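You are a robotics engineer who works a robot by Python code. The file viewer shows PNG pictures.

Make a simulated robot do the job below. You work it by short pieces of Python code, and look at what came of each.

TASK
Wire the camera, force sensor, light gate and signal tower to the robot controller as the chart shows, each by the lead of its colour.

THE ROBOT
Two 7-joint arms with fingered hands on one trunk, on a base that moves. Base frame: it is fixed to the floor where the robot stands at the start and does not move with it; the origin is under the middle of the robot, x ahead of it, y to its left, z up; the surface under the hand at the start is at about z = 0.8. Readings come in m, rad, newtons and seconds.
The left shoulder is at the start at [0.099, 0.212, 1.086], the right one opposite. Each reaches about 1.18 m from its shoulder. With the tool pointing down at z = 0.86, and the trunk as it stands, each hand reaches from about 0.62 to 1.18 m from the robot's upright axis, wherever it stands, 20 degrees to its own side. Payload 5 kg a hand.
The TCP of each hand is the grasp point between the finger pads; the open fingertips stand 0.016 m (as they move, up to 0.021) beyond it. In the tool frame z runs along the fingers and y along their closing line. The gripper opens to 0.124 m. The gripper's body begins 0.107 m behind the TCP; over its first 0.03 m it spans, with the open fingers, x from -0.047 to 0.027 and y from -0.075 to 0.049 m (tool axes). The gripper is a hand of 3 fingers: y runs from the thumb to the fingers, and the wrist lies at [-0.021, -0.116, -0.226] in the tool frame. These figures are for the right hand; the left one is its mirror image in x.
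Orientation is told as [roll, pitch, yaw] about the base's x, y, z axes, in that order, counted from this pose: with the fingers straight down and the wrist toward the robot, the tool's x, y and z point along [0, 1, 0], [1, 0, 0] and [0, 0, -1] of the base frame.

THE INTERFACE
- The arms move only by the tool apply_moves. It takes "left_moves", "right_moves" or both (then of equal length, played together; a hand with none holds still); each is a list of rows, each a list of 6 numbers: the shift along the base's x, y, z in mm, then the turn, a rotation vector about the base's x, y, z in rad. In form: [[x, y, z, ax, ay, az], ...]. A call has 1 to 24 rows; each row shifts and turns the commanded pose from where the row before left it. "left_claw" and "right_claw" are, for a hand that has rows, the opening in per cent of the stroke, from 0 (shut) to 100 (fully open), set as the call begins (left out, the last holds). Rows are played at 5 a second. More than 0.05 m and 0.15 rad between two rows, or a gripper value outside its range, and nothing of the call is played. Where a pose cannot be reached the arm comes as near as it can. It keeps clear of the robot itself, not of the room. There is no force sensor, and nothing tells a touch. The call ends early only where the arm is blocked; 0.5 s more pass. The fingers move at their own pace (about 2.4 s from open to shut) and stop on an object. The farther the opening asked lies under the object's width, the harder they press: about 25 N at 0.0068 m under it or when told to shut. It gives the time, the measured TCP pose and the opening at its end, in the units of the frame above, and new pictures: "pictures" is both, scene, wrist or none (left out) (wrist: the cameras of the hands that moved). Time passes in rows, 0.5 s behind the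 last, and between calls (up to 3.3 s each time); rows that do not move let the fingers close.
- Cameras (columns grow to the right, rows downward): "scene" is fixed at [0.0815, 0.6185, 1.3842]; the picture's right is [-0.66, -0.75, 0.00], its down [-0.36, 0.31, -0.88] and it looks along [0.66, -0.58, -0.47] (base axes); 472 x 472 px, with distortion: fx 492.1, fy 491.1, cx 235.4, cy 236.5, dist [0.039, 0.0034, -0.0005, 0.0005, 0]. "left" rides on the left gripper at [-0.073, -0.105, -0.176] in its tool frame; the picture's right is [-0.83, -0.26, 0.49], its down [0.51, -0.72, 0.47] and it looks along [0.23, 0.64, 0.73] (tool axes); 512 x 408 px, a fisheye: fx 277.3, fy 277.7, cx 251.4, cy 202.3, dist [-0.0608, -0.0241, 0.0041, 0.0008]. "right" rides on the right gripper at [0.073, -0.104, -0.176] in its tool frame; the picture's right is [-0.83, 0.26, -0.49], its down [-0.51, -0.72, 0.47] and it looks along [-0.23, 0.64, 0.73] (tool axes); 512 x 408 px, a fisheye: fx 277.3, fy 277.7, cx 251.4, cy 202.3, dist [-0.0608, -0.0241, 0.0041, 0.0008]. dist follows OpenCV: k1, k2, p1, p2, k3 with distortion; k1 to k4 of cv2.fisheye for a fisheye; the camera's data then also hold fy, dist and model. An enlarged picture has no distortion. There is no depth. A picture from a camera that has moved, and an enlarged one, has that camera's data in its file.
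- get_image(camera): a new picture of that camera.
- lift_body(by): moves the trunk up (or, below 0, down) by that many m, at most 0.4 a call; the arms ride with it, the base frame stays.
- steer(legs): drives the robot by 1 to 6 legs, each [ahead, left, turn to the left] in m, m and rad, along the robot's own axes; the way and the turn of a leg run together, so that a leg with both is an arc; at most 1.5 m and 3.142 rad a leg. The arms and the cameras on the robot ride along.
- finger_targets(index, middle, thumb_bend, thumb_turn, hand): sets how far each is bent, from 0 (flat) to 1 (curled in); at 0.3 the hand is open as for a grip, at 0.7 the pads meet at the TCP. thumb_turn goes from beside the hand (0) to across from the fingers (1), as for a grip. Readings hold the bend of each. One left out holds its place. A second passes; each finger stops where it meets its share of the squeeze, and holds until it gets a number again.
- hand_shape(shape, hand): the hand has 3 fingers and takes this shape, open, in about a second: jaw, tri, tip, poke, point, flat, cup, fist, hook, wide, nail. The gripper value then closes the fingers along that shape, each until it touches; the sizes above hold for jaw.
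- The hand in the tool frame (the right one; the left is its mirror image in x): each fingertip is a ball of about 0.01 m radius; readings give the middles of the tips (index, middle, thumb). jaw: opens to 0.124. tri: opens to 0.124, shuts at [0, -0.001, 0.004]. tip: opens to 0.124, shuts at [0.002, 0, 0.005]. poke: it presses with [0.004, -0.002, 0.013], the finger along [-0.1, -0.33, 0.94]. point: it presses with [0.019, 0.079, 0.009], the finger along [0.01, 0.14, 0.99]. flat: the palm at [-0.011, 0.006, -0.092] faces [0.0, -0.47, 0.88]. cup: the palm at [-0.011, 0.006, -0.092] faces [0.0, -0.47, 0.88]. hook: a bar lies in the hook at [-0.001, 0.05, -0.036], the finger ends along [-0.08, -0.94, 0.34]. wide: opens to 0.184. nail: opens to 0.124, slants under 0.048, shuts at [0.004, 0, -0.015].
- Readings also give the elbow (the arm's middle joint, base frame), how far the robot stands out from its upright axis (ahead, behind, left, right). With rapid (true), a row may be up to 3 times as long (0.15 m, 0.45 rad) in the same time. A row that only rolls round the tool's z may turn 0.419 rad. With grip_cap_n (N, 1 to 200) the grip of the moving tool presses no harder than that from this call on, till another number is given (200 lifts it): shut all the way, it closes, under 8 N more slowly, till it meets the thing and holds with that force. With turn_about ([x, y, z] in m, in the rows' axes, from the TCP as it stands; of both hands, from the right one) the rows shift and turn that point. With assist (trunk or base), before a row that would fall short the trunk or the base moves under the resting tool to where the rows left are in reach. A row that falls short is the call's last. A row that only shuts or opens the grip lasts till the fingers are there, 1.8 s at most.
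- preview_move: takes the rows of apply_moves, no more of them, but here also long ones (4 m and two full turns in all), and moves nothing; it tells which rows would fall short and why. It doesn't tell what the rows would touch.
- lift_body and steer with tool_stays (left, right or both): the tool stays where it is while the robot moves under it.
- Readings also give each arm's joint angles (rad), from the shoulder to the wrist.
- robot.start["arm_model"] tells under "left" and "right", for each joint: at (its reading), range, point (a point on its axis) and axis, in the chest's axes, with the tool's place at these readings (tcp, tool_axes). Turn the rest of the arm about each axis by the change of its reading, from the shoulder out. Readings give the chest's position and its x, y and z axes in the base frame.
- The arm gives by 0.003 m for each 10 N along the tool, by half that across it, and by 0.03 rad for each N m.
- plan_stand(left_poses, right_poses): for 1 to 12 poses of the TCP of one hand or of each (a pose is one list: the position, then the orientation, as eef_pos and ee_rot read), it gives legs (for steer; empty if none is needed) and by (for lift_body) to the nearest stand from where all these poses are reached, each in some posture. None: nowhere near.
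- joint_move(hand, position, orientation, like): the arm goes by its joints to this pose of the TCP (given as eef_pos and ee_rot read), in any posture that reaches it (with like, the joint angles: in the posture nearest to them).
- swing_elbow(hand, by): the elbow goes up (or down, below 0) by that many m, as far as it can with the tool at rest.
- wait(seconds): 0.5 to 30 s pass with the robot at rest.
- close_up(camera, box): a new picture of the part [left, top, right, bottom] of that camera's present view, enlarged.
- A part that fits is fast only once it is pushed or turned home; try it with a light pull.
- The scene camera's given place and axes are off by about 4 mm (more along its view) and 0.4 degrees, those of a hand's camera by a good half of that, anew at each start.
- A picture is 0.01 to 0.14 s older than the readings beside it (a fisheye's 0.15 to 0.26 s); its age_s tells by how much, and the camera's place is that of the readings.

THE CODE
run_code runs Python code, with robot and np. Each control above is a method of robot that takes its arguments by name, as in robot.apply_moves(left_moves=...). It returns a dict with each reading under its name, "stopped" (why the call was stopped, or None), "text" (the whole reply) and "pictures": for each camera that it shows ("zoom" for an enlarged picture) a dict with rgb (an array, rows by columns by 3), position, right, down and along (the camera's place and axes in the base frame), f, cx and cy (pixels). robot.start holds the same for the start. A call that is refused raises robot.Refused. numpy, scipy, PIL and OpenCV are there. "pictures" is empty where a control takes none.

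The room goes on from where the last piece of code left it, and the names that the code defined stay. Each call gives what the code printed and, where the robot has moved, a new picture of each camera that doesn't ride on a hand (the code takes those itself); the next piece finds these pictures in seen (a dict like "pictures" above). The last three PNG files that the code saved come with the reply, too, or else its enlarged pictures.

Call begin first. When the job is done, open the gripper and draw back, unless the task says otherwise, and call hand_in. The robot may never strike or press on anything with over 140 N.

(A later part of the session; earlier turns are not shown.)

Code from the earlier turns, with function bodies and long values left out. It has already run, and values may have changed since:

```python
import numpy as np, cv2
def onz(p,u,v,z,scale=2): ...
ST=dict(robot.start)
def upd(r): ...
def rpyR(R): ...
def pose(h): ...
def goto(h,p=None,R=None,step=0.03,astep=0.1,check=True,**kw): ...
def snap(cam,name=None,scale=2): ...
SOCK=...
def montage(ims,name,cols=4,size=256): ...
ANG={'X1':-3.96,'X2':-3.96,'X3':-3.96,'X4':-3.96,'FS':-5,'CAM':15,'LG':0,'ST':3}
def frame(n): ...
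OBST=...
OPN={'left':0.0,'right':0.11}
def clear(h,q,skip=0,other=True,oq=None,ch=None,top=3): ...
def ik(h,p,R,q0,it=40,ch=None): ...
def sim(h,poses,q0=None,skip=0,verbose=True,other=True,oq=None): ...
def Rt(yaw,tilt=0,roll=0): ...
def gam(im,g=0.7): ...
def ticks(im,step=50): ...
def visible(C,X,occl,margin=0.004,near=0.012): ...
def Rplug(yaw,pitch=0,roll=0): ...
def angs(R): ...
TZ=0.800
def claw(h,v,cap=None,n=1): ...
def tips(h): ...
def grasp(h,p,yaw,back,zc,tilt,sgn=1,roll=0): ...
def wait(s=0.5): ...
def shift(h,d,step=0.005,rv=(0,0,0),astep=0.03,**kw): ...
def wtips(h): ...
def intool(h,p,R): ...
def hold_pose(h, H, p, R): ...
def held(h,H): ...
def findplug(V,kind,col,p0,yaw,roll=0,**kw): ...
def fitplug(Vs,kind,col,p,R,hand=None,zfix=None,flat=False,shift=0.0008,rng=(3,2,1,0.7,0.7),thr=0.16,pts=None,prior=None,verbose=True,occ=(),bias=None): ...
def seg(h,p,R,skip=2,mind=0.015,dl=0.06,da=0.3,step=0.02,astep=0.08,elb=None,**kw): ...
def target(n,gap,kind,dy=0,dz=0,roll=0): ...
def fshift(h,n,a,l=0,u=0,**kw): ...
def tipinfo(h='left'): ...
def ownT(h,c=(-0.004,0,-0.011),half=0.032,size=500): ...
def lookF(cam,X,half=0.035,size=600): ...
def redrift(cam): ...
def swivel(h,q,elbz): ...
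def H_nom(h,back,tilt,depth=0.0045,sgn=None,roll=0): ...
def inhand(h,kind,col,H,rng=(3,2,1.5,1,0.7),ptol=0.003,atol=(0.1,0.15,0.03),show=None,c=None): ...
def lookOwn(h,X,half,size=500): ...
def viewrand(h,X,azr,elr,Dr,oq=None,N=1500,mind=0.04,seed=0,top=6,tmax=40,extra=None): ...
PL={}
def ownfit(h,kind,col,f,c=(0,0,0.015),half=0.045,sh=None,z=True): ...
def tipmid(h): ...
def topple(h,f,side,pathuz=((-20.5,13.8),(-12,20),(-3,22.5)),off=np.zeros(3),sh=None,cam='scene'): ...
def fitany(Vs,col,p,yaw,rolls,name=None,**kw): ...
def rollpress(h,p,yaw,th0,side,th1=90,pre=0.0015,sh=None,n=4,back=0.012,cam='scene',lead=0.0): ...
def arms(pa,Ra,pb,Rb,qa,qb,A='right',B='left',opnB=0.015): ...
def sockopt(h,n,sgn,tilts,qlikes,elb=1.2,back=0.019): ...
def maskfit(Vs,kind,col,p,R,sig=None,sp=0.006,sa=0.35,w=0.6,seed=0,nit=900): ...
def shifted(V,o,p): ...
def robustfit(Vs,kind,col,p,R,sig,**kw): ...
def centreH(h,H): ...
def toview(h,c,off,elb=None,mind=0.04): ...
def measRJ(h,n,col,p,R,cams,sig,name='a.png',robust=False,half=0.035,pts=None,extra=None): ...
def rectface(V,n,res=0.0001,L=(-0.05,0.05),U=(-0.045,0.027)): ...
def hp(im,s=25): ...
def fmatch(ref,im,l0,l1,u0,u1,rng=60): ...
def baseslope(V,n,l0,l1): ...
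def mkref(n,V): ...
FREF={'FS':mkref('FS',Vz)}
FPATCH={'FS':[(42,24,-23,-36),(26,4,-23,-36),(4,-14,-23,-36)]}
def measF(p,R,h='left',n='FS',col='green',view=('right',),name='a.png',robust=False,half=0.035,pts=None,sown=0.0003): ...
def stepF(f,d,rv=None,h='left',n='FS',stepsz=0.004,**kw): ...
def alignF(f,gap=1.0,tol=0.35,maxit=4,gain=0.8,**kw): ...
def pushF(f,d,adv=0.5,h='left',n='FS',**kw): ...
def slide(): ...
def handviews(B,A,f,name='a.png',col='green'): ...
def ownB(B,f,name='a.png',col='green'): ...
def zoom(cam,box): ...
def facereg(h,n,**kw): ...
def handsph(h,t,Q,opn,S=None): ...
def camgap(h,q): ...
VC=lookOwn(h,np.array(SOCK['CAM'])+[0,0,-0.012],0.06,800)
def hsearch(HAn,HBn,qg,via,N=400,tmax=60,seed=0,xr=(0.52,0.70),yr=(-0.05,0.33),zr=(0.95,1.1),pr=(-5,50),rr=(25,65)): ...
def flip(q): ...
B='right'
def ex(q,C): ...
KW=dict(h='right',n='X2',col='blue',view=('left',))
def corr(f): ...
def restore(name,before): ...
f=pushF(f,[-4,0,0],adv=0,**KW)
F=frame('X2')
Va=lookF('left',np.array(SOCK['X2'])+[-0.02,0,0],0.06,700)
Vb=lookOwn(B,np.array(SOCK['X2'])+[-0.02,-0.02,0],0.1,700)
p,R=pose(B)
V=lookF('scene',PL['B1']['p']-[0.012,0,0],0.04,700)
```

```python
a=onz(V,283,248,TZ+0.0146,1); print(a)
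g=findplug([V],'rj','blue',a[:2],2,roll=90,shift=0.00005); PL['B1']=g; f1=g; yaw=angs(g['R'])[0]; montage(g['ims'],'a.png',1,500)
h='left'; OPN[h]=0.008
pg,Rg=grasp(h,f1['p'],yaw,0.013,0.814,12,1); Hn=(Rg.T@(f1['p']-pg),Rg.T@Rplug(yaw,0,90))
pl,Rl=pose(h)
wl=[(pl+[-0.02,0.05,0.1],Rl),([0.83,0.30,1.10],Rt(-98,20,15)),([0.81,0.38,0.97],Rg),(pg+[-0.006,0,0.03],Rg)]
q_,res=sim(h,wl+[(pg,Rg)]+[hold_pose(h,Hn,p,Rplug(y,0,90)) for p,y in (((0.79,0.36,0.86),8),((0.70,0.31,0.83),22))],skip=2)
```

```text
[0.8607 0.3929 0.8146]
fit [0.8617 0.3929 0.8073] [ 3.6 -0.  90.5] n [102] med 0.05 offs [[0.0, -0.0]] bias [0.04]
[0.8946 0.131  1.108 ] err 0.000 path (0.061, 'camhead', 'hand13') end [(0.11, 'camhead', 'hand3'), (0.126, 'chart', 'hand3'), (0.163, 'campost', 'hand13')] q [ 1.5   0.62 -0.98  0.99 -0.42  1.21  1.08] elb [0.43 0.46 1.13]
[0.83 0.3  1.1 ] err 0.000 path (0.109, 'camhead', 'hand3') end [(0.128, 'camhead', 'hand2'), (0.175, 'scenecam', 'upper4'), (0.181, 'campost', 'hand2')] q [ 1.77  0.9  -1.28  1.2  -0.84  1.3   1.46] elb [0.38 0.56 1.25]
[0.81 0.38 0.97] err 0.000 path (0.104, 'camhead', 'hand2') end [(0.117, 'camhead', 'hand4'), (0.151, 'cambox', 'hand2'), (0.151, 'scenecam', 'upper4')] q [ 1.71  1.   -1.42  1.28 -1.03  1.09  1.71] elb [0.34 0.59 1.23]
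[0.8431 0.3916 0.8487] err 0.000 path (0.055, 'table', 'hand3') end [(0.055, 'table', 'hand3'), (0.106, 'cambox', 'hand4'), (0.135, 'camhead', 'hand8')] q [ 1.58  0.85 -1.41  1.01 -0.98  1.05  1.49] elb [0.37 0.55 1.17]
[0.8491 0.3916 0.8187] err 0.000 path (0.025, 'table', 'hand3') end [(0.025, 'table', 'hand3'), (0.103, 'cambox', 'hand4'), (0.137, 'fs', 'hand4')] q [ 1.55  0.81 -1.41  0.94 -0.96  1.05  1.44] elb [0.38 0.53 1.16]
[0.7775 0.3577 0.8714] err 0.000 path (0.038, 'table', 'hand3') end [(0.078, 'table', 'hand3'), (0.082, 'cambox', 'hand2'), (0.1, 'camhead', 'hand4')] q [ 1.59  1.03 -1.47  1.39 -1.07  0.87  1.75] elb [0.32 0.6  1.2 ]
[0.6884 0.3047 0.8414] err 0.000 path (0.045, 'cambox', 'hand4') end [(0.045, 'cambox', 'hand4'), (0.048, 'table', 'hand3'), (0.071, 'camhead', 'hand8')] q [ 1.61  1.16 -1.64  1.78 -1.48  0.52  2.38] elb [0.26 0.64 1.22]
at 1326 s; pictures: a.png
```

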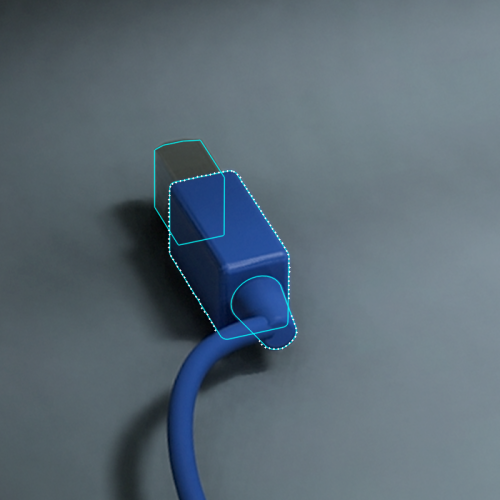

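```python
for p,R in wl[:2]: seg(h,p,R,skip=0,mind=0.04,elb=1.18)
claw(h,18,cap=200); OPN[h]=0.01
seg(h,*wl[2],skip=0,mind=0.04,elb=1.19); seg(h,*wl[3],skip=0,mind=0.015,step=0.015); wait(0.5)
sh=[]; d=ownfit(h,'rj','blue',f1,c=(0,0,0.03),half=0.05,sh=sh); montage(sh,'a.png',1,600); snap(h,'b.png'); print(wtips(h)[[0,2]])
```

```text
left [0.8955 0.132  1.1098] [  46.1  -47.6 -119.3] w 0.007 q [1.684, 0.674, -1.412, 0.991, -0.042, 1.171, 0.902] elb [0.4387, 0.4843, 1.1974] t 1329.1
  clear [(0.112, 'camhead', 'hand3'), (0.12, 'chart', 'hand1')]
left [0.8293 0.299  1.0988] [  20.9  -14.1 -103.4] w 0.007 q [1.614, 0.859, -1.009, 1.213, -1.007, 1.386, 1.527] elb [0.3791, 0.553, 1.2024] t 1335.8
  clear [(0.114, 'camhead', 'hand0'), (0.168, 'campost', 'hand0')]
left [0.809  0.3809 0.9717] [ 11.7  -3.6 -83.4] w 0.0222 q [1.518, 0.967, -1.115, 1.285, -1.199, 1.19, 1.765] elb [0.3356, 0.5861, 1.1872] t 1339.6
  clear [(0.118, 'camhead', 'hand4'), (0.148, 'cambox', 'hand0')]
left [0.8437 0.3915 0.848 ] [ 11.7  -3.8 -83.5] w 0.0222 q [1.428, 0.817, -1.115, 1.002, -1.189, 1.15, 1.543] elb [0.3707, 0.5367, 1.1362] t 1342.6
  clear [(0.033, 'table', 'hand1'), (0.105, 'cambox', 'hand4')]
own: plug minus known (mm) [0.9 0.3 1.2] [ 3.8 -0.7 90.4]
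[[0.8452 0.3707 0.8441]
 [0.8415 0.4137 0.844 ]]
at 1343 s; pictures: scene, a.png, b.png
```

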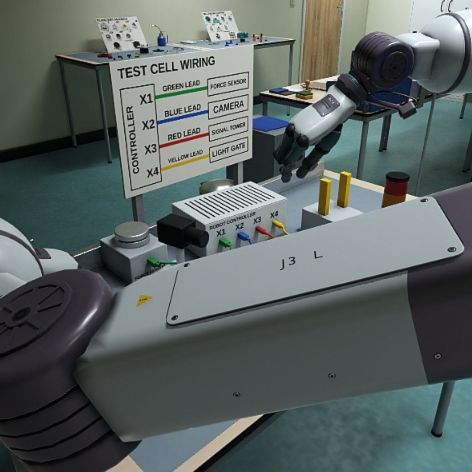

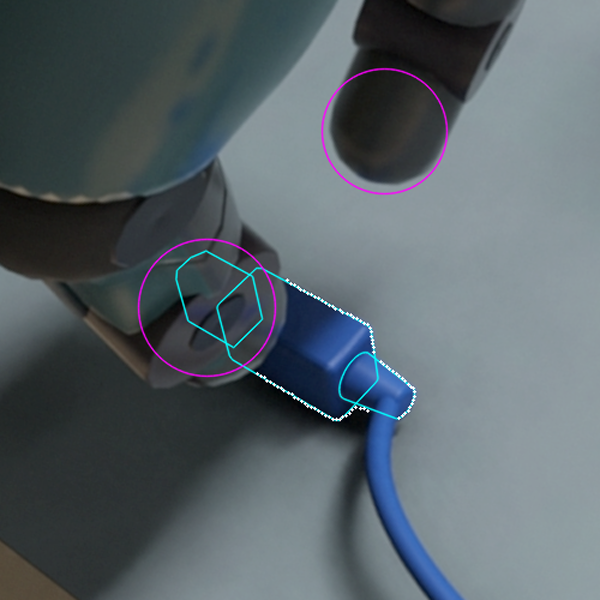

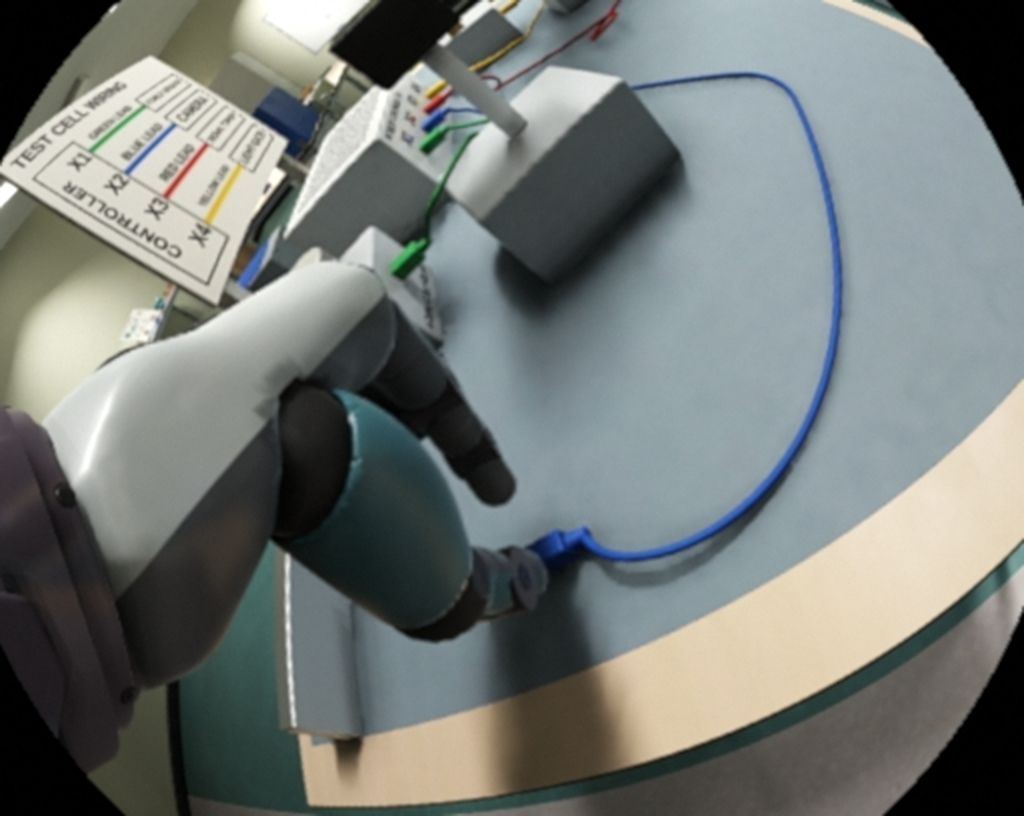

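```python
tg=f1['p']+d*[1,1,0]-f1['R'][:,0]*0.013; tg[2]=0.8138
shift(h,tg+[0,0,0.011]-tipmid(h),step=0.007); d=ownfit(h,'rj','blue',f1,c=(0,0,0.015))
tg=f1['p']+d*[1,1,0]-f1['R'][:,0]*0.013; tg[2]=0.8135
shift(h,tg-tipmid(h),step=0.004); print(wtips(h)[[0,2]],tg)
H0=intool(h,f1['p']+d,f1['R'])
claw(h,0,cap=6); wait(0.5); tipinfo(h); claw(h,0,cap=10); wait(0.5); tipinfo(h); OPN[h]=0
shift(h,[0,0,0.02],step=0.006); tipinfo(h); sh=[]
HA=inhand(h,'rj','blue',H0,show=sh,c=(0,0,0.008),atol=(0.1,0.15,0.15))
if ST['left_gripper_width']>0.003:
    for p,y in (((0.79,0.37,0.85),8),((0.715,0.325,0.845),22)): seg(h,*hold_pose(h,HA,p,Rplug(y,0,90)),skip=2,mind=0.02,step=0.012,astep=0.06,elb=1.17); tipinfo(h)
wait(0.5); HA=inhand(h,'rj','blue',HA,show=sh,c=(0,0,0.008),atol=(0.1,0.15,0.15)); montage(sh,'a.png',2,500); snap(h,'b.png');0
```

```text
shift [  6.3   0.1 -19.2] got [  5.4   0.7 -20.4] at [0.8488 0.3922 0.8273] w 0.0222
own: plug minus known (mm) [0.2 1.2 1. ] [ 3.6 -0.9 91. ]
shift [  0.2   0.4 -10.1] got [ 1.1 -0.7 -9.2] at [0.8499 0.3915 0.8181] w 0.0221
[[0.8516 0.3707 0.8144]
 [0.8474 0.4119 0.8138]] [0.849  0.3933 0.8135]
t 1348.0 w 0.0081 [-0.0029  0.0132  0.0047] [ 0.0004 -0.0149  0.0031] d 28.3
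t 1349.0 w 0.0075 [-0.0028  0.0133  0.0057] [ 0.0004 -0.0149  0.0031] d 28.5
shift [ 0.  0. 20.] got [ 1.   1.1 20.7] at [0.8511 0.3927 0.8385] w 0.0076
t 1350.6 w 0.0076 [-0.0028  0.0133  0.0057] [ 0.0004 -0.0149  0.0031] d 28.5
inhand [ 9.9 -1.2  9.7] tilt 12.3 yaw 3.9 pinch in plug [-11.9   2.9   0.9] ax [ 0.21  0.1  -0.97]
left [0.777  0.366  0.8577] [ 11.5  -5.8 -78.2] w 0.0069 q [1.325, 0.995, -1.108, 1.36, -1.203, 0.963, 1.768] elb [0.2992, 0.5939, 1.1403] t 1353.2
  clear [(0.062, 'table', 'hand3'), (0.091, 'cambox', 'hand4')]
t 1353.2 w 0.0069 [-0.0028  0.0133  0.0057] [ 0.0001 -0.015   0.0039] d 28.5
left [0.7055 0.3194 0.8517] [ 12.2  -5.8 -64.3] w 0.0069 q [1.265, 1.148, -1.196, 1.735, -1.511, 0.648, 2.313] elb [0.2384, 0.6341, 1.1631] t 1355.8
  clear [(0.055, 'table', 'hand3'), (0.061, 'cambox', 'hand4')]
t 1355.8 w 0.0069 [-0.0028  0.0133  0.0057] [ 0.0001 -0.015   0.0039] d 28.5
inhand [ 9.9 -1.  10.5] tilt 11.8 yaw 2.7 pinch in plug [-12.1   3.3   0.4] ax [ 0.2   0.09 -0.98]
at 1356 s; pictures: scene, a.png, b.png
```

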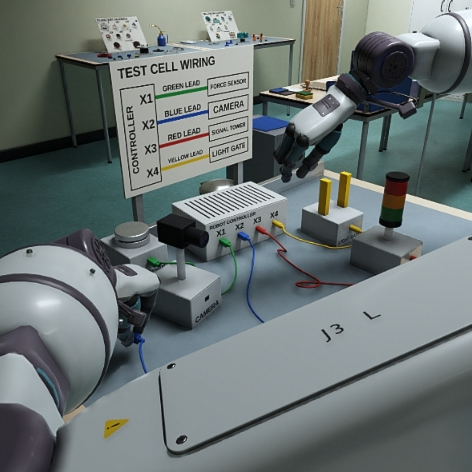

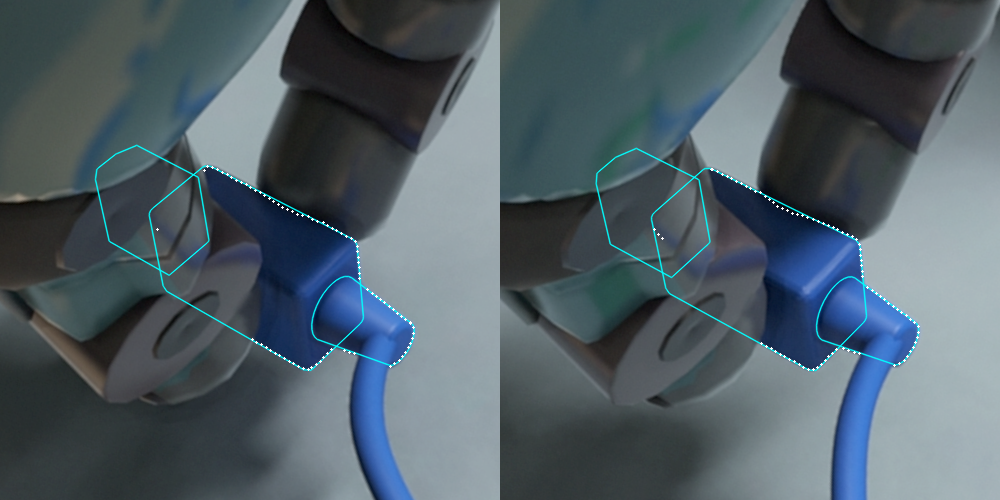

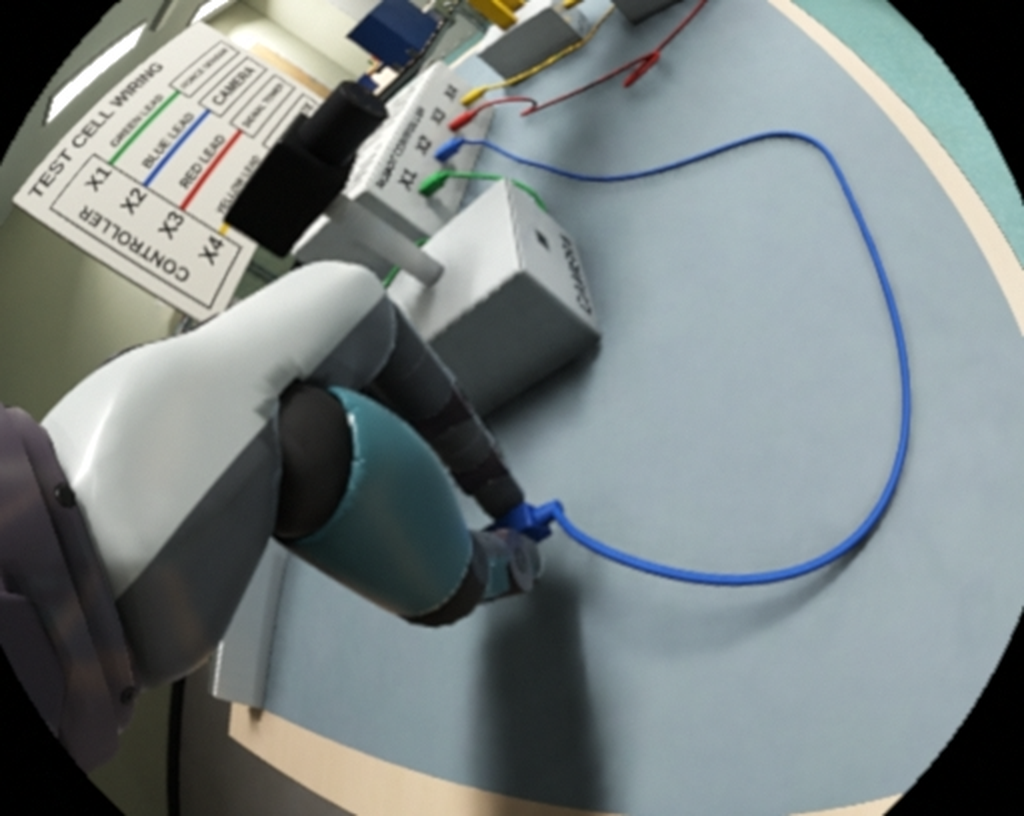

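```python
seg(h,*hold_pose(h,HA,[0.70,0.31,0.825],Rplug(27,0,90)),skip=2,mind=0.02,step=0.008,astep=0.05)
pw,Rw=held(h,HA); shift(h,[0,0,0.8095-pw[2]],step=0.005); pw,Rw=held(h,HA); print(pw,wtips(h)[[0,2]])
if pw[2]>0.8095: shift(h,[0,0,0.8087-pw[2]])
pw,Rw=held(h,HA); claw(h,19,cap=200); OPN[h]=0.012; wait(0.5)
shift(h,[-0.003,-0.001,0.035],step=0.008); wait(0.5)
V=lookOwn(h,pw-0.01*Rw[:,0],0.04,600); g=findplug([V],'rj','blue',pw[:2],angs(Rw)[0],roll=90,shift=0.00005); PL['B1']=g
montage([g['ims'][0]],'a.png',1,600)
f2=g; yaw=angs(f2['R'])[0]
pg,Rg=grasp(h,f2['p'],yaw,-0.007,0.8135,-20,1); qg,res=sim(h,[(pg+[0,0,0.04],Rg),(pg,Rg)],skip=2); print(camgap(h,qg))
```

```text
left [0.6899 0.3037 0.8334] [ 11.9  -5.4 -60.1] w 0.0069 q [1.246, 1.152, -1.225, 1.792, -1.682, 0.593, 2.522] elb [0.2317, 0.6327, 1.1588] t 1357.4
  clear [(0.038, 'table', 'hand3'), (0.046, 'cambox', 'hand4')]
shift [  0.    0.  -15.6] got [  1.3   0.6 -14.4] at [0.6912 0.3043 0.819 ] w 0.0066
[0.7014 0.3103 0.8107] [[0.6956 0.2929 0.8145]
 [0.6847 0.3174 0.8138]]
shift [ 0.  0. -2.] got [-3.2  0.4 -0.1] at [0.688  0.3047 0.8189] w 0.0077
shift [-3. -1. 35.] got [-3.4  0.  32.6] at [0.687  0.3039 0.8507] w 0.0247
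fit [0.7046 0.3054 0.8073] [11.4 -0.  91.4] n [100] med 0.04 offs [[-0.0, -0.0]] bias [0.1]
[0.7142 0.3068 0.8574] err 0.000 path (0.043, 'cambox', 'hand2') end [(0.043, 'cambox', 'hand2'), (0.063, 'table', 'hand2'), (0.064, 'camhead', 'hand8')] q [ 1.43  0.87 -1.22  1.23 -1.1   1.33  2.12] elb [0.35 0.56 1.14]
[0.7142 0.3068 0.8174] err 0.000 path (0.023, 'table', 'hand2') end [(0.023, 'table', 'hand2'), (0.035, 'cambox', 'hand4'), (0.075, 'camhead', 'hand9')] q [ 1.39  0.84 -1.23  1.17 -1.1   1.31  2.07] elb [0.36 0.54 1.12]
0.010631438931664045
at 1365 s; pictures: scene, a.png
```

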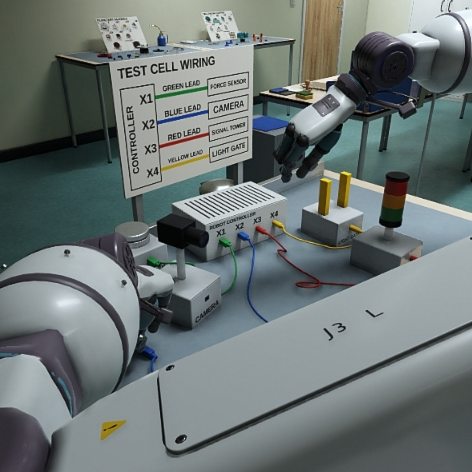

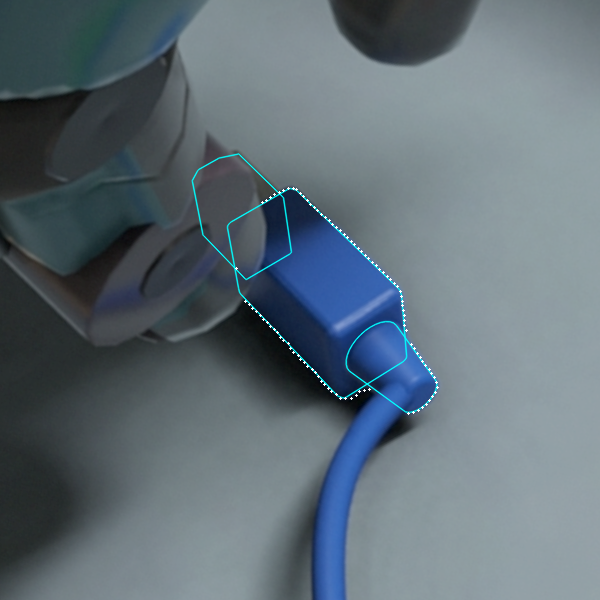

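```python
pg,Rg=grasp(h,f2['p'],yaw,-0.007,0.8135,-17,1)
seg(h,pg+[0,0,0.04],Rg,skip=0,mind=0.015,step=0.015); upd(robot.swing_elbow(hand=h,by=float(1.21-ST['left_elbow'][2])))
seg(h,pg+[0,0,0.025],Rg,skip=0,mind=0.012,step=0.01); wait(0.5); print(camgap(h,np.array(ST['left_joint angles'])))
sh=[]; d=ownfit(h,'rj','blue',f2,c=(-0.008,0,0.02),sh=sh); montage(sh,'a.png',1,600); print(wtips(h)[[0,2]],f2['p']+f2['R'][:,0]*0.007)
```

```text
left [0.7145 0.3065 0.8578] [-17.1  -1.8 -74.3] w 0.0247 q [1.407, 0.89, -1.192, 1.278, -1.136, 1.286, 2.121] elb [0.3444, 0.5619, 1.1432] t 1367.2
  clear [(0.042, 'cambox', 'hand2'), (0.043, 'table', 'hand0')]
left [0.7139 0.3064 0.8429] [-17.5  -1.9 -74.4] w 0.0247 q [1.665, 0.901, -1.662, 1.25, -0.848, 1.129, 1.988] elb [0.3663, 0.5645, 1.2035] t 1369.5
  clear [(0.027, 'table', 'hand0'), (0.04, 'cambox', 'hand4')]
0.024955285929476177
own: plug minus known (mm) [-0.9 -0.   1.3] [10.7 -0.3 91.8]
[[0.7158 0.2841 0.8394]
 [0.7058 0.3287 0.8373]] [0.7114 0.3067 0.8073]
at 1370 s; pictures: scene, a.png
```

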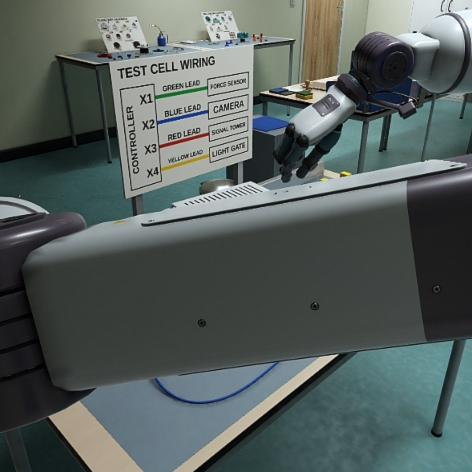

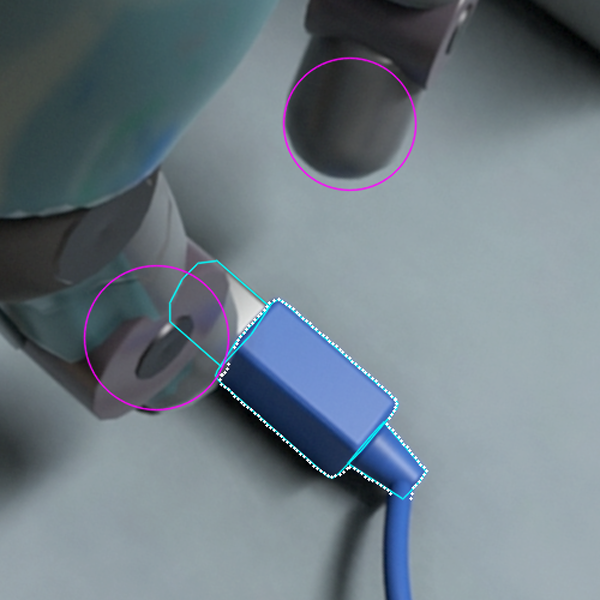

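```python
tg=f2['p']+d*[1,1,0]+f2['R'][:,0]*0.007; tg[2]=0.8128
shift(h,tg+[0,0,0.010]-tipmid(h),step=0.006); d=ownfit(h,'rj','blue',f2,c=(-0.008,0,0.015))
tg=f2['p']+d*[1,1,0]+f2['R'][:,0]*0.007; tg[2]=0.8125
shift(h,tg-tipmid(h),step=0.004); print(wtips(h)[[0,2]],tg)
claw(h,0,cap=6); wait(0.5); tipinfo(h); claw(h,0,cap=12); wait(0.5); tipinfo(h); OPN[h]=0
sh=[ownT(h,c=(-0.008,0,0.008),half=0.035)['rgb']]; H0=intool(h,f2['p']+d,f2['R'])
shift(h,[0,0,0.02],step=0.006); tipinfo(h)
HA=inhand(h,'rj','blue',H0,show=sh,c=(-0.012,0,0.008),atol=(0.1,0.15,0.15)); montage(sh,'a.png',2,600)
```

```text
shift [ -0.3   0.4 -15.5] got [ -0.1  -0.4 -15.4] at [0.7135 0.3061 0.8273] w 0.0247
own: plug minus known (mm) [-1.  -0.9  1.9] [11.   0.1 91.3]
shift [ -0.3  -0.1 -10.4] got [-0.9  0.7 -9.4] at [0.7126 0.3068 0.8179] w 0.0239
[[0.7148 0.2844 0.8146]
 [0.7048 0.329  0.8125]] [0.7104 0.3059 0.8125]
t 1375.3 w 0.0057 [-0.0028  0.012   0.0049] [-0.0001 -0.0129  0.0025] d 25.2
t 1376.5 w 0.0036 [-0.0025  0.0106  0.0061] [-0.0001 -0.0129  0.0025] d 23.9
shift [ 0.  0. 20.] got [-2.   0.4 20.7] at [0.7118 0.3065 0.8375] w 0.0036
t 1378.2 w 0.0036 [-0.0025  0.0106  0.0061] [-0.0001 -0.0129  0.0025] d 23.9
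inhand [-6.4 -1.6  9.5] tilt -18.8 yaw 7.8 pinch in plug [ 6.5  3.2 -0.5] ax [-0.33  0.03 -0.94]
at 1378 s; pictures: scene, a.png
```

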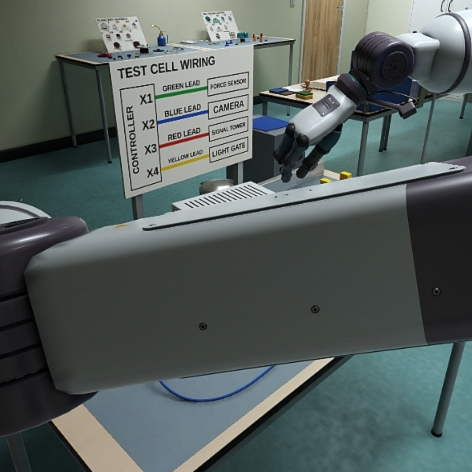

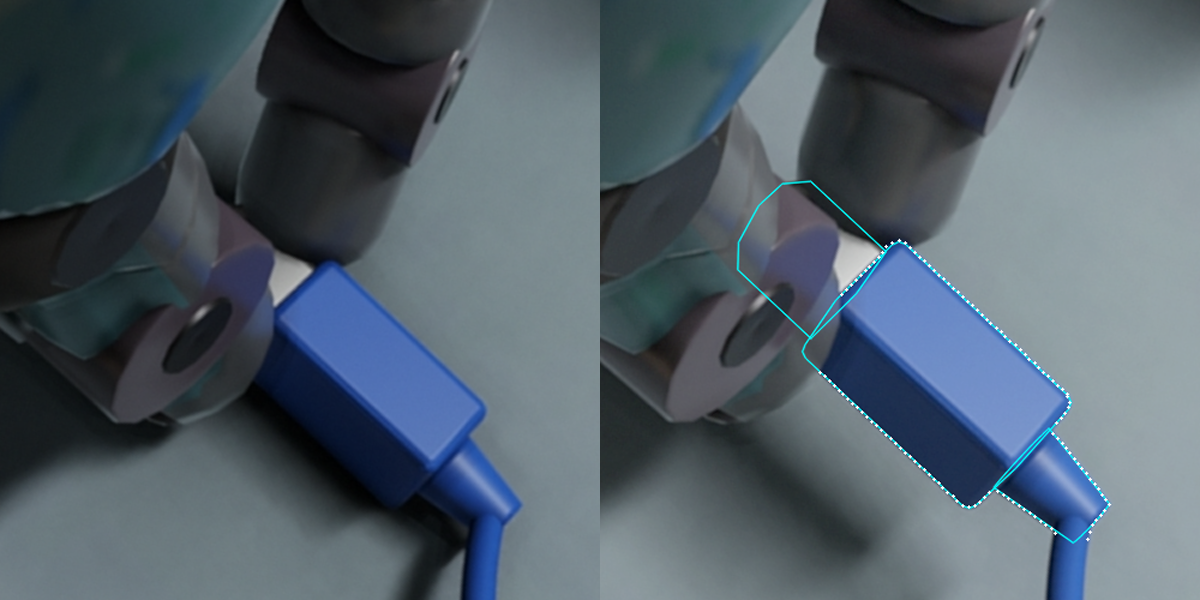

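```python
t_=tips(h); m=(t_[0]+t_[2])/2; HA=(m-HA[1]@np.array([0.0065,0.005,0]),HA[1]); print(held(h,HA)[0],angs(held(h,HA)[1]))
PH=np.array([0.605,0.22,1.02]); RH=Rplug(33,0,16)
ps=[hold_pose(h,HA,[0.68,0.305,0.91],Rplug(20,0,88)),hold_pose(h,HA,[0.63,0.275,0.98],Rplug(28,0,58)),hold_pose(h,HA,PH,RH)]
ql,res=sim(h,ps,skip=0); print(camgap(h,ql))
OPN[B]=0.018; HBn=H_nom('right',0.0205,26,0,sgn=-1); pb,Rb=hold_pose('right',HBn,PH,RH); up=-Rb[:,2]; ax=RH[:,0]
wr=[([0.66,-0.03,1.09],Rt(100,-24)),(pb+up*0.10-ax*0.02,Rb),(pb+up*0.035-ax*0.012,Rb),(pb,Rb)]
qr,res2=sim('right',wr,oq=ql)
assert min(r[1][0] for r in res)>0.02 and max(r[0] for r in res+res2)<0.003
for p,R in ps: seg(h,p,R,skip=0,mind=0.02,step=0.015,astep=0.07,elb=1.15); tipinfo(h)
claw('right',24,cap=200)
for p,R in wr[:2]: seg('right',p,R,skip=0,mind=0.04,elb=1.23)
wait(0.5); pw,Rw=held(h,HA)
Vs=[lookOwn('right',pw-0.012*Rw[:,0],0.04,600),lookOwn('left',pw-0.012*Rw[:,0],0.035,600)]
g=fitplug(Vs,'rj','blue',pw,Rw,shift=np.repeat([0.001,0.001],2),rng=(5,4,3,2,1,0.7),prior=(0.003,0.15)); montage(g['ims'],'a.png',2,600); print(pw,angs(Rw))
```

```text
[0.7028 0.3059 0.8286] [ 8.   1.6 90. ]
[0.6888 0.3078 0.9187] err 0.000 path (0.044, 'table', 'hand0') end [(0.076, 'camhead', 'hand4'), (0.086, 'cambox', 'hand0'), (0.093, 'campost', 'hand4')] q [ 1.74  1.07 -1.65  1.49 -0.86  1.    2.25] elb [0.31 0.61 1.24]
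[0.6363 0.2829 0.9877] err 0.000 path (0.08, 'camhead', 'hand4') end [(0.08, 'scenecam', 'upper5'), (0.092, 'camhead', 'hand0'), (0.136, 'campost', 'hand0')] q [ 1.45  1.29 -1.41  1.72 -0.29  0.79  1.8 ] elb [0.2  0.66 1.22]
[0.6083 0.2319 1.023 ] err 0.000 path (0.083, 'camhead', 'hand0') end [(0.088, 'camhead', 'hand0'), (0.091, 'table', 'fore7'), (0.131, 'scenecam', 'upper4')] q [ 1.    1.2  -1.14  1.73  0.49  1.05  0.92] elb [0.19 0.65 1.14]
0.0474689504203059
[ 0.66 -0.03  1.09] err 0.000 path (0.153, 'camhead', 'hand2') end [(0.157, 'camhead', 'hand0'), (0.184, 'tower', 'hand3'), (0.204, 'lefthand0', 'hand2')] q [ 1.92  0.85 -1.52  2.01  1.65 -0.85 -0.76] elb [ 0.4  -0.55  1.29]
[0.5501 0.1481 1.1095] err 0.000 path (0.094, 'lefthand2', 'hand0') end [(0.094, 'lefthand2', 'hand0'), (0.157, 'camhead', 'hand1'), (0.158, 'tower', 'fore4')] q [ 1.74  0.64 -1.39  2.03  1.94 -0.7  -1.03] elb [ 0.45 -0.47  1.22]
[0.5702 0.1841 1.0543] err 0.000 path (0.04, 'lefthand2', 'hand0') end [(0.04, 'lefthand2', 'hand0'), (0.106, 'camhead', 'hand1'), (0.115, 'tower', 'fore3')] q [ 1.68  0.56 -1.43  1.93  1.89 -0.66 -1.09] elb [ 0.47 -0.43  1.19]
[0.5875 0.2077 1.0246] err 0.000 path (0.016, 'lefthand1', 'hand0') end [(0.016, 'lefthand1', 'hand0'), (0.082, 'camhead', 'hand3'), (0.091, 'tower', 'fore3')] q [ 1.65  0.5  -1.45  1.85  1.89 -0.66 -1.14] elb [ 0.48 -0.41  1.17]
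left [0.6903 0.3087 0.9178] [-19.1  -3.7 -62.5] w 0.0036 q [1.422, 1.037, -1.192, 1.478, -1.087, 1.15, 2.358] elb [0.297, 0.6091, 1.1711] t 1381.8
  clear [(0.077, 'camhead', 'hand4'), (0.086, 'cambox', 'hand0')]
t 1381.8 w 0.0036 [-0.0025  0.0106  0.0061] [-0.0001 -0.0129  0.0025] d 23.9
left [0.6352 0.2816 0.9866] [-24.2 -33.2 -52.4] w 0.0033 q [1.065, 1.244, -0.925, 1.723, -0.518, 0.833, 1.97] elb [0.1871, 0.6554, 1.1718] t 1384.3
  clear [(0.092, 'camhead', 'hand0'), (0.109, 'scenecam', 'upper4')]
t 1384.3 w 0.0033 [-0.0031  0.0109  0.0045] [-0.0003 -0.0132  0.0031] d 24.3
left [0.6096 0.2339 1.022 ] [-46.5 -73.9 -28.3] w 0.0049 q [0.819, 1.155, -0.899, 1.726, 0.37, 1.019, 1.009] elb [0.1685, 0.6394, 1.1081] t 1389.6
  clear [(0.088, 'camhead', 'hand0'), (0.091, 'table', 'fore7')]
t 1389.6 w 0.0049 [-0.0031  0.0109  0.0045] [-0.0016 -0.0128  0.0034] d 23.8
right [ 0.6597 -0.0302  1.0912] [-23.9   0.1 100.2] w 0.0262 q [1.775, 0.834, -1.337, 2.009, 1.588, -0.967, -0.752] elb [0.3985, -0.5404, 1.2464] t 1393.6
  clear [(0.159, 'camhead', 'hand0'), (0.183, 'tower', 'hand3')]
right [0.5494 0.1483 1.1073] [-25.  -20.1 120.8] w 0.0262 q [1.752, 0.641, -1.4, 2.03, 1.936, -0.693, -1.023] elb [0.4541, -0.4664, 1.221] t 1399.1
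  clear [(0.095, 'lefthand2', 'hand0'), (0.156, 'camhead', 'hand1')]
fit [0.6054 0.2221 1.0198] [33.   0.2 13.8] n [99, 123] med 0.06 offs [[0.2, 1.0], [0.0, -1.1]] bias [0.11 0.14]
[0.6066 0.2223 1.019 ] [33.   0.1 16. ]
at 1400 s; pictures: scene, a.png
```

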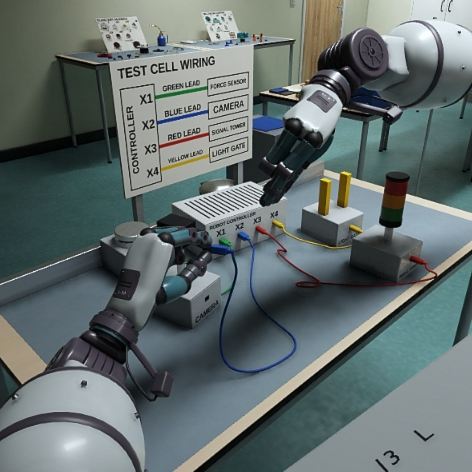

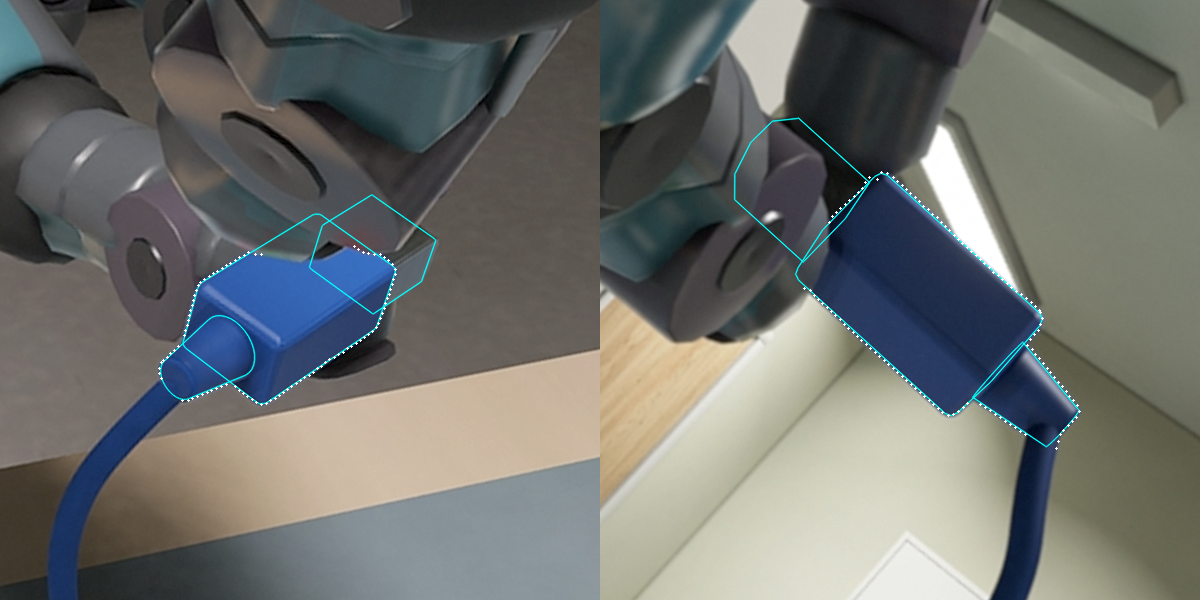

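```python
pw,Rw=g['p'],g['R']; pb,Rb=hold_pose(B,HBn,pw,Rw); up=-Rb[:,2]; ax=Rw[:,0]
for (p,R),md in zip([(pb+up*0.035-ax*0.012,Rb),(pb+up*0.015-ax*0.004,Rb)],(0.015,0.004)): seg(B,p,R,skip=0,mind=md,step=0.02 if md>0.01 else 0.008)
wait(0.5); tipinfo('left'); g=ownB(B,dict(p=pw,R=Rw),'b.png',col='blue'); print((g['pB']-pw)*1000,angs(g['R']))
pb,Rb=hold_pose(B,H_nom('right',0.0205,27,0.0,sgn=-1),g['pB'],Rw); goto(B,pb,Rb,step=0.006,astep=0.04); wait(0.5); print(clear(B,ST[B+'_joint angles']))
g=ownB(B,dict(p=g['p'],R=Rw),'a.png',col='blue')
```

```text
right [0.5716 0.1874 1.055 ] [-26.  -17.7 121.3] w 0.0262 q [1.723, 0.546, -1.459, 1.937, 1.848, -0.663, -1.044] elb [0.4739, -0.4298, 1.2021] t 1401.5
  clear [(0.039, 'lefthand2', 'hand0'), (0.104, 'camhead', 'hand1')]
right [0.5821 0.2002 1.0375] [-25.7 -18.2 121.1] w 0.0262 q [1.693, 0.513, -1.464, 1.887, 1.855, -0.656, -1.082] elb [0.4768, -0.4146, 1.1893] t 1402.7
  clear [(0.024, 'lefthand0', 'hand0'), (0.09, 'camhead', 'hand1')]
t 1403.2 w 0.0033 [-0.0029  0.0118  0.0063] [-0.001  -0.0117  0.0031] d 23.8
fit [0.6066 0.2217 1.02  ] [33.8 -0.1 16.4] n [67] med 0.06 offs [[0.0, -0.0]] bias [0.06]
pinch in plug [-31.4   0.3  13.8] line [-0.01 -1.    0.02]
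[ 1.1408 -0.4178  0.2109] [33.8 -0.1 16.4]
[(0.017, 'lefthand1', 'hand0'), (0.082, 'camhead', 'hand3'), (0.097, 'tower', 'fore3')]
fit [0.6066 0.2214 1.0203] [34.7 -0.6 16.1] n [87] med 0.11 offs [[-0.0, -0.0]] bias [0.07]
pinch in plug [-20.4   0.9   0. ] line [-0.02 -1.    0.02]
at 1405 s; pictures: scene, b.png, a.png
```

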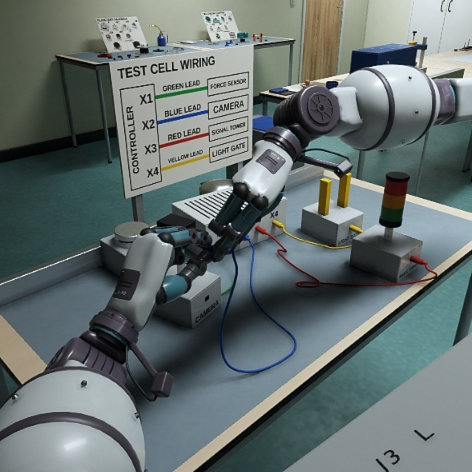

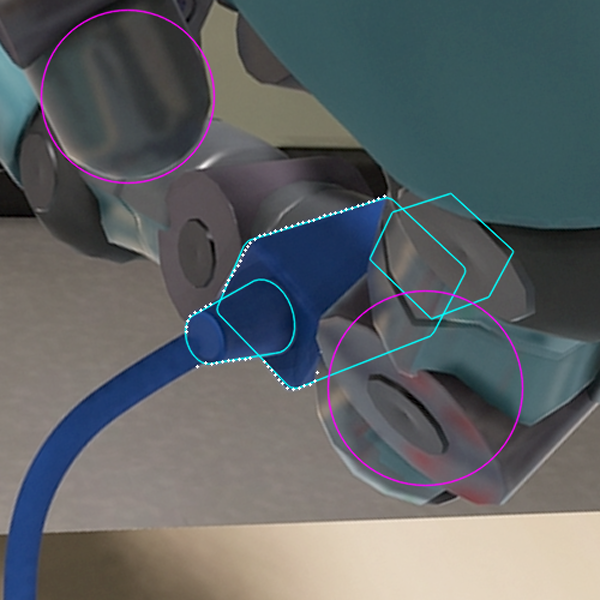

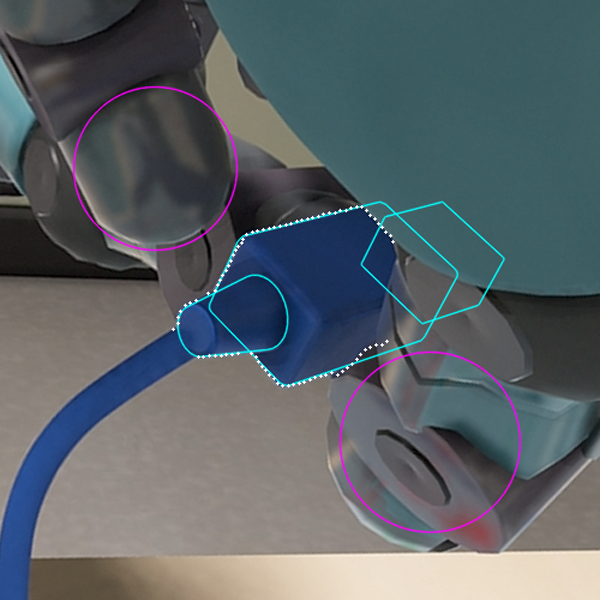

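```python
shift(B,g['R'][:,0]*0.001-g['R'][:,2]*0.0005); HB0=intool(B,g['pB'],g['R'])
claw('left',0,cap=4); claw(B,0,cap=6); wait(1); tipinfo(B); claw(B,0,cap=10); wait(.5); tipinfo(B); OPN[B]=0.002
if ST['right_gripper_width']>0.006:
    claw('left',14,cap=200); OPN['left']=0.006; claw(B,0,cap=18); tipinfo(B)
    pl,Rl=pose('left'); ax=g['R'][:,0]
    shift('left',ax*0.012-Rl[:,2]*0.02,step=0.006); seg('left',pl+ax*0.015-Rl[:,2]*0.08+[0,0,0.03],Rl,skip=0,mind=0.01); wait(0.5)
    pw,Rw=held(B,HB0); Vs=[lookOwn(B,pw-0.018*Rw[:,0],0.03,600),lookOwn('left',pw-0.008*Rw[:,0],0.035,600),lookF('scene',pw-0.008*Rw[:,0],0.035,600)]
    g=fitplug(Vs,'rj','blue',pw,Rw,shift=np.repeat([0.0002,0.002,0.002],2),rng=(3,2,1.5,1,0.7),prior=(0.003,0.1)); HB=intool(B,g['p'],g['R']); w=wtips(B)
    print('tilt',np.degrees(np.arctan2(HB[1][2,0],abs(HB[1][0,0]))),'pinch',(g['R'].T@((w[0]+w[2])/2-g['p'])*1000).round(1)); montage(g['ims'],'a.png',3,600)
```

```text
shift [ 0.7  0.7 -0.5] got [-0.8  1.1 -1.7] at [0.5879 0.2105 1.0233] w 0.0262
t 1408.8 w 0.0089 [0.0032 0.0141 0.005 ] [ 0.0004 -0.0159  0.0033] d 30.2
t 1409.8 w 0.0101 [0.003  0.0143 0.0049] [ 0.0003 -0.0158  0.0026] d 30.3
t 1412.1 w 0.0099 [0.003  0.0144 0.0056] [ 0.0001 -0.015   0.0031] d 29.6
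shift [ 5.1 25.9  3.7] got [ 4.  26.5  3.6] at [0.6151 0.2593 1.0261] w 0.0185
left [0.6036 0.3196 1.0679] [-46.4 -73.7 -28.4] w 0.0185 q [0.838, 1.292, -0.892, 1.688, 0.426, 1.141, 1.087] elb [0.1471, 0.6637, 1.1677] t 1415.7
  clear [(0.07, 'righthand5', 'hand0'), (0.108, 'scenecam', 'upper4')]
fit [0.603  0.2226 1.021 ] [31.2  1.3 15.8] n [65, 50, 56] med 0.06 offs [[-0.0, 0.0], [-1.4, -1.6], [0.1, -0.7]] bias [0.07 0.04 0.01]
tilt 25.136445128090948 pinch [-18.4  -1.6  -1.5]
at 1416 s; pictures: scene, a.png
```

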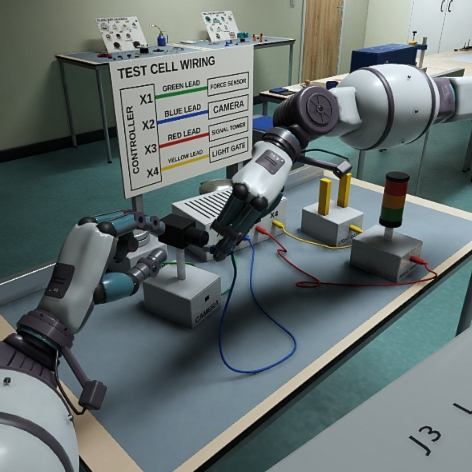

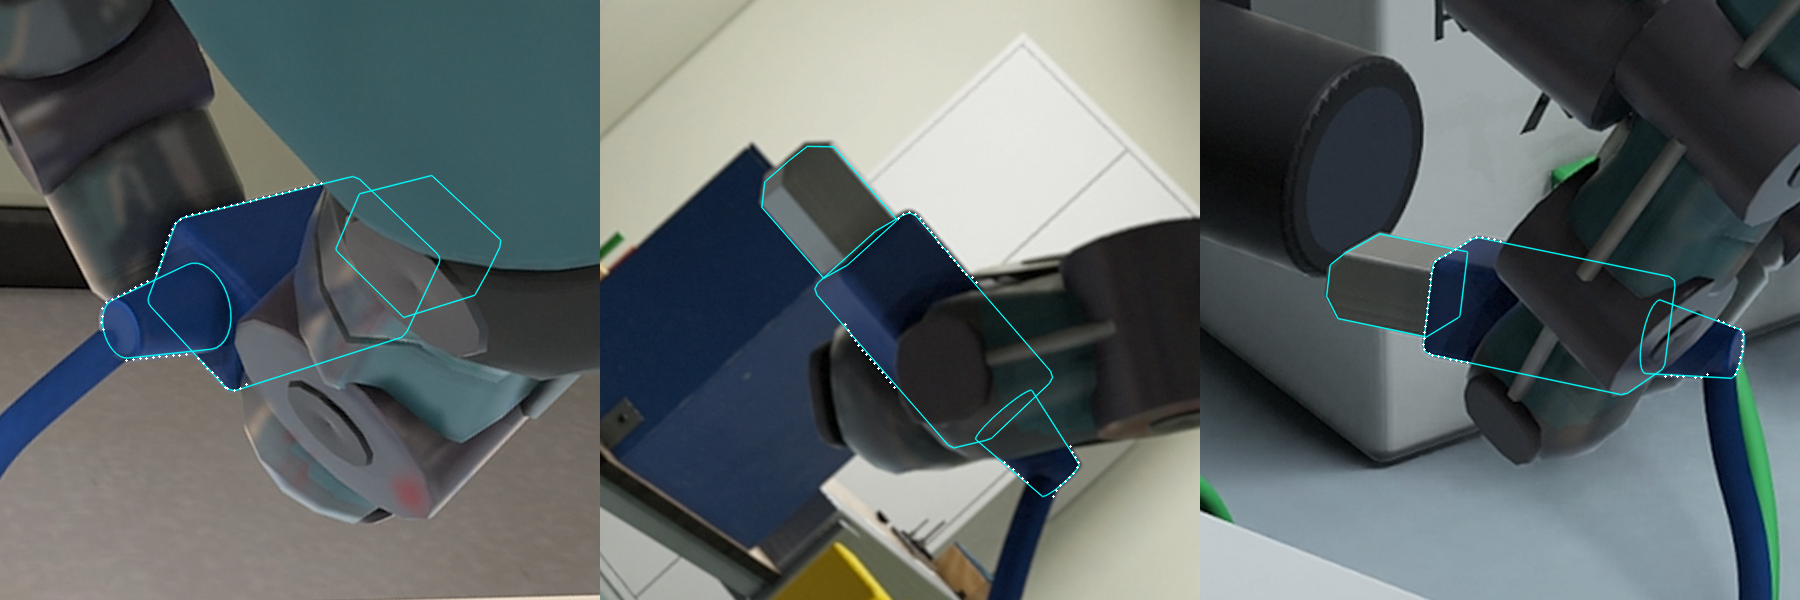

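```python
VCs=lookF('scene',np.array(SOCK['CAM'])+[0,0,-0.012],0.06,800)
for a_ in (13.5,14,14.5,15,15.5,16,16.5):
    ANG['CAM']=a_; print(a_,baseslope(VCs,'CAM',35,-35),baseslope(VC,'CAM',35,-35))
ANG['CAM']=15
montage([rectface(VCs,'CAM')],'a.png',1,700)
```

```text
13.5 2.7 2.2
14 2.1 1.7
14.5 1.5 1.1
15 0.9 0.6
15.5 0.3 0.2
16 -0.2 -0.3
16.5 -0.9 -0.8
at 1416 s; pictures: a.png
```

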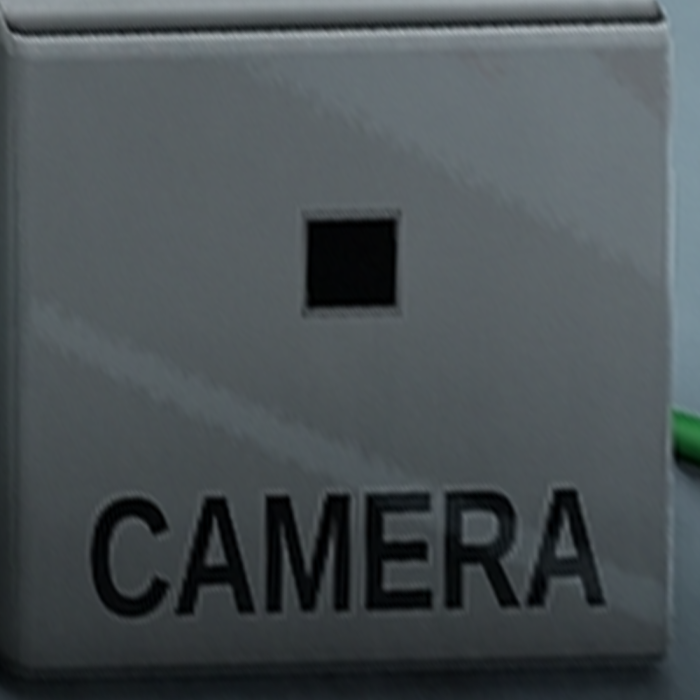

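```python
ANG['CAM']=15.75; FREF['CAM']=mkref('CAM',VCs); FPATCH['CAM']=[(-13,-39,-21,-38),(-24,-39,-21,-38)]
pT,RT=target('CAM',-0.013,'rj'); tB,QB=hold_pose(B,HB,pT,RT); q,er=ik(B,tB,QB,np.array(ST['right_joint angles']),it=200); print(np.degrees(rpyR(QB)).round(1))
for e in (1.14,1.18,1.22,1.26):
    q2=swivel(B,q,e); print(e,q2.round(2),clear(B,q2,0,False,top=4))
qC=swivel(B,q,1.2); F=frame('CAM'); S=np.array(SOCK['CAM']); Xv=S+F@[-0.008,0,0]
def ex(q,C): return q[5]>0 and visible(C,Xv,None,near=0.014)>0.003 and camgap('left',q)>0.02
claw('left',5); OPN['left']=0
cands=viewrand('left',Xv,(114,119),(15,28),(0.24,0.4),oq=qC,tmax=45,extra=ex,mind=0.05)
```

```text
ref [ 0.09 -0.03] 1.23
[-25.1  -2.1 105.4]
1.14 [ 1.6   0.45 -1.61  1.65  1.37 -0.62 -0.83] [(0.002, 'cambox', 'hand0'), (0.016, 'camhead', 'hand9'), (0.02, 'tower', 'fore3'), (0.034, 'table', 'hand0')]
1.18 [ 1.7   0.44 -1.75  1.65  1.43 -0.52 -0.79] [(0.002, 'cambox', 'hand0'), (0.016, 'camhead', 'hand9'), (0.034, 'table', 'hand0'), (0.041, 'tower', 'fore3')]
1.22 [ 1.8   0.42 -1.89  1.65  1.5  -0.42 -0.77] [(0.002, 'cambox', 'hand0'), (0.016, 'camhead', 'hand9'), (0.034, 'table', 'hand0'), (0.061, 'campost', 'hand0')]
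1.26 [ 1.91  0.38 -2.03  1.65  1.58 -0.31 -0.76] [(0.002, 'cambox', 'hand0'), (0.016, 'camhead', 'hand9'), (0.034, 'table', 'hand0'), (0.061, 'campost', 'hand0')]
1.52 az 114 el 21 D 0.26 [0.797 0.286 0.92 ] [ 18. -48. -59.] (0.056, 'camhead', 'hand2') [ 1.04  1.06 -0.99  1.56  0.04  0.4   0.86]
1.53 az 114 el 20 D 0.26 [0.792 0.282 0.908] [ -8. -53. -39.] (0.051, 'cambox', 'hand1') [ 1.01  1.03 -0.99  1.49  0.18  0.5   0.99]
1.55 az 116 el 16 D 0.26 [0.789 0.308 0.876] [-11. -50. -31.] (0.05, 'table', 'hand1') [ 0.95  1.04 -0.96  1.5   0.27  0.4   0.93]
1.57 az 117 el 19 D 0.27 [0.778 0.282 0.915] [-38. -55. -14.] (0.054, 'cambox', 'hand1') [ 0.95  1.01 -0.96  1.47  0.38  0.59  1.07]
1.58 az 119 el 22 D 0.28 [0.771 0.294 0.905] [ -3. -48. -41.] (0.06, 'cambox', 'hand0') [ 1.02  1.1  -1.02  1.59  0.13  0.37  1.01]
1.58 az 118 el 21 D 0.28 [0.772 0.289 0.943] [ 23. -51. -64.] (0.063, 'camhead', 'hand0') [ 0.95  1.1  -0.91  1.63  0.14  0.43  0.73]
at 1417 s; pictures: scene
```

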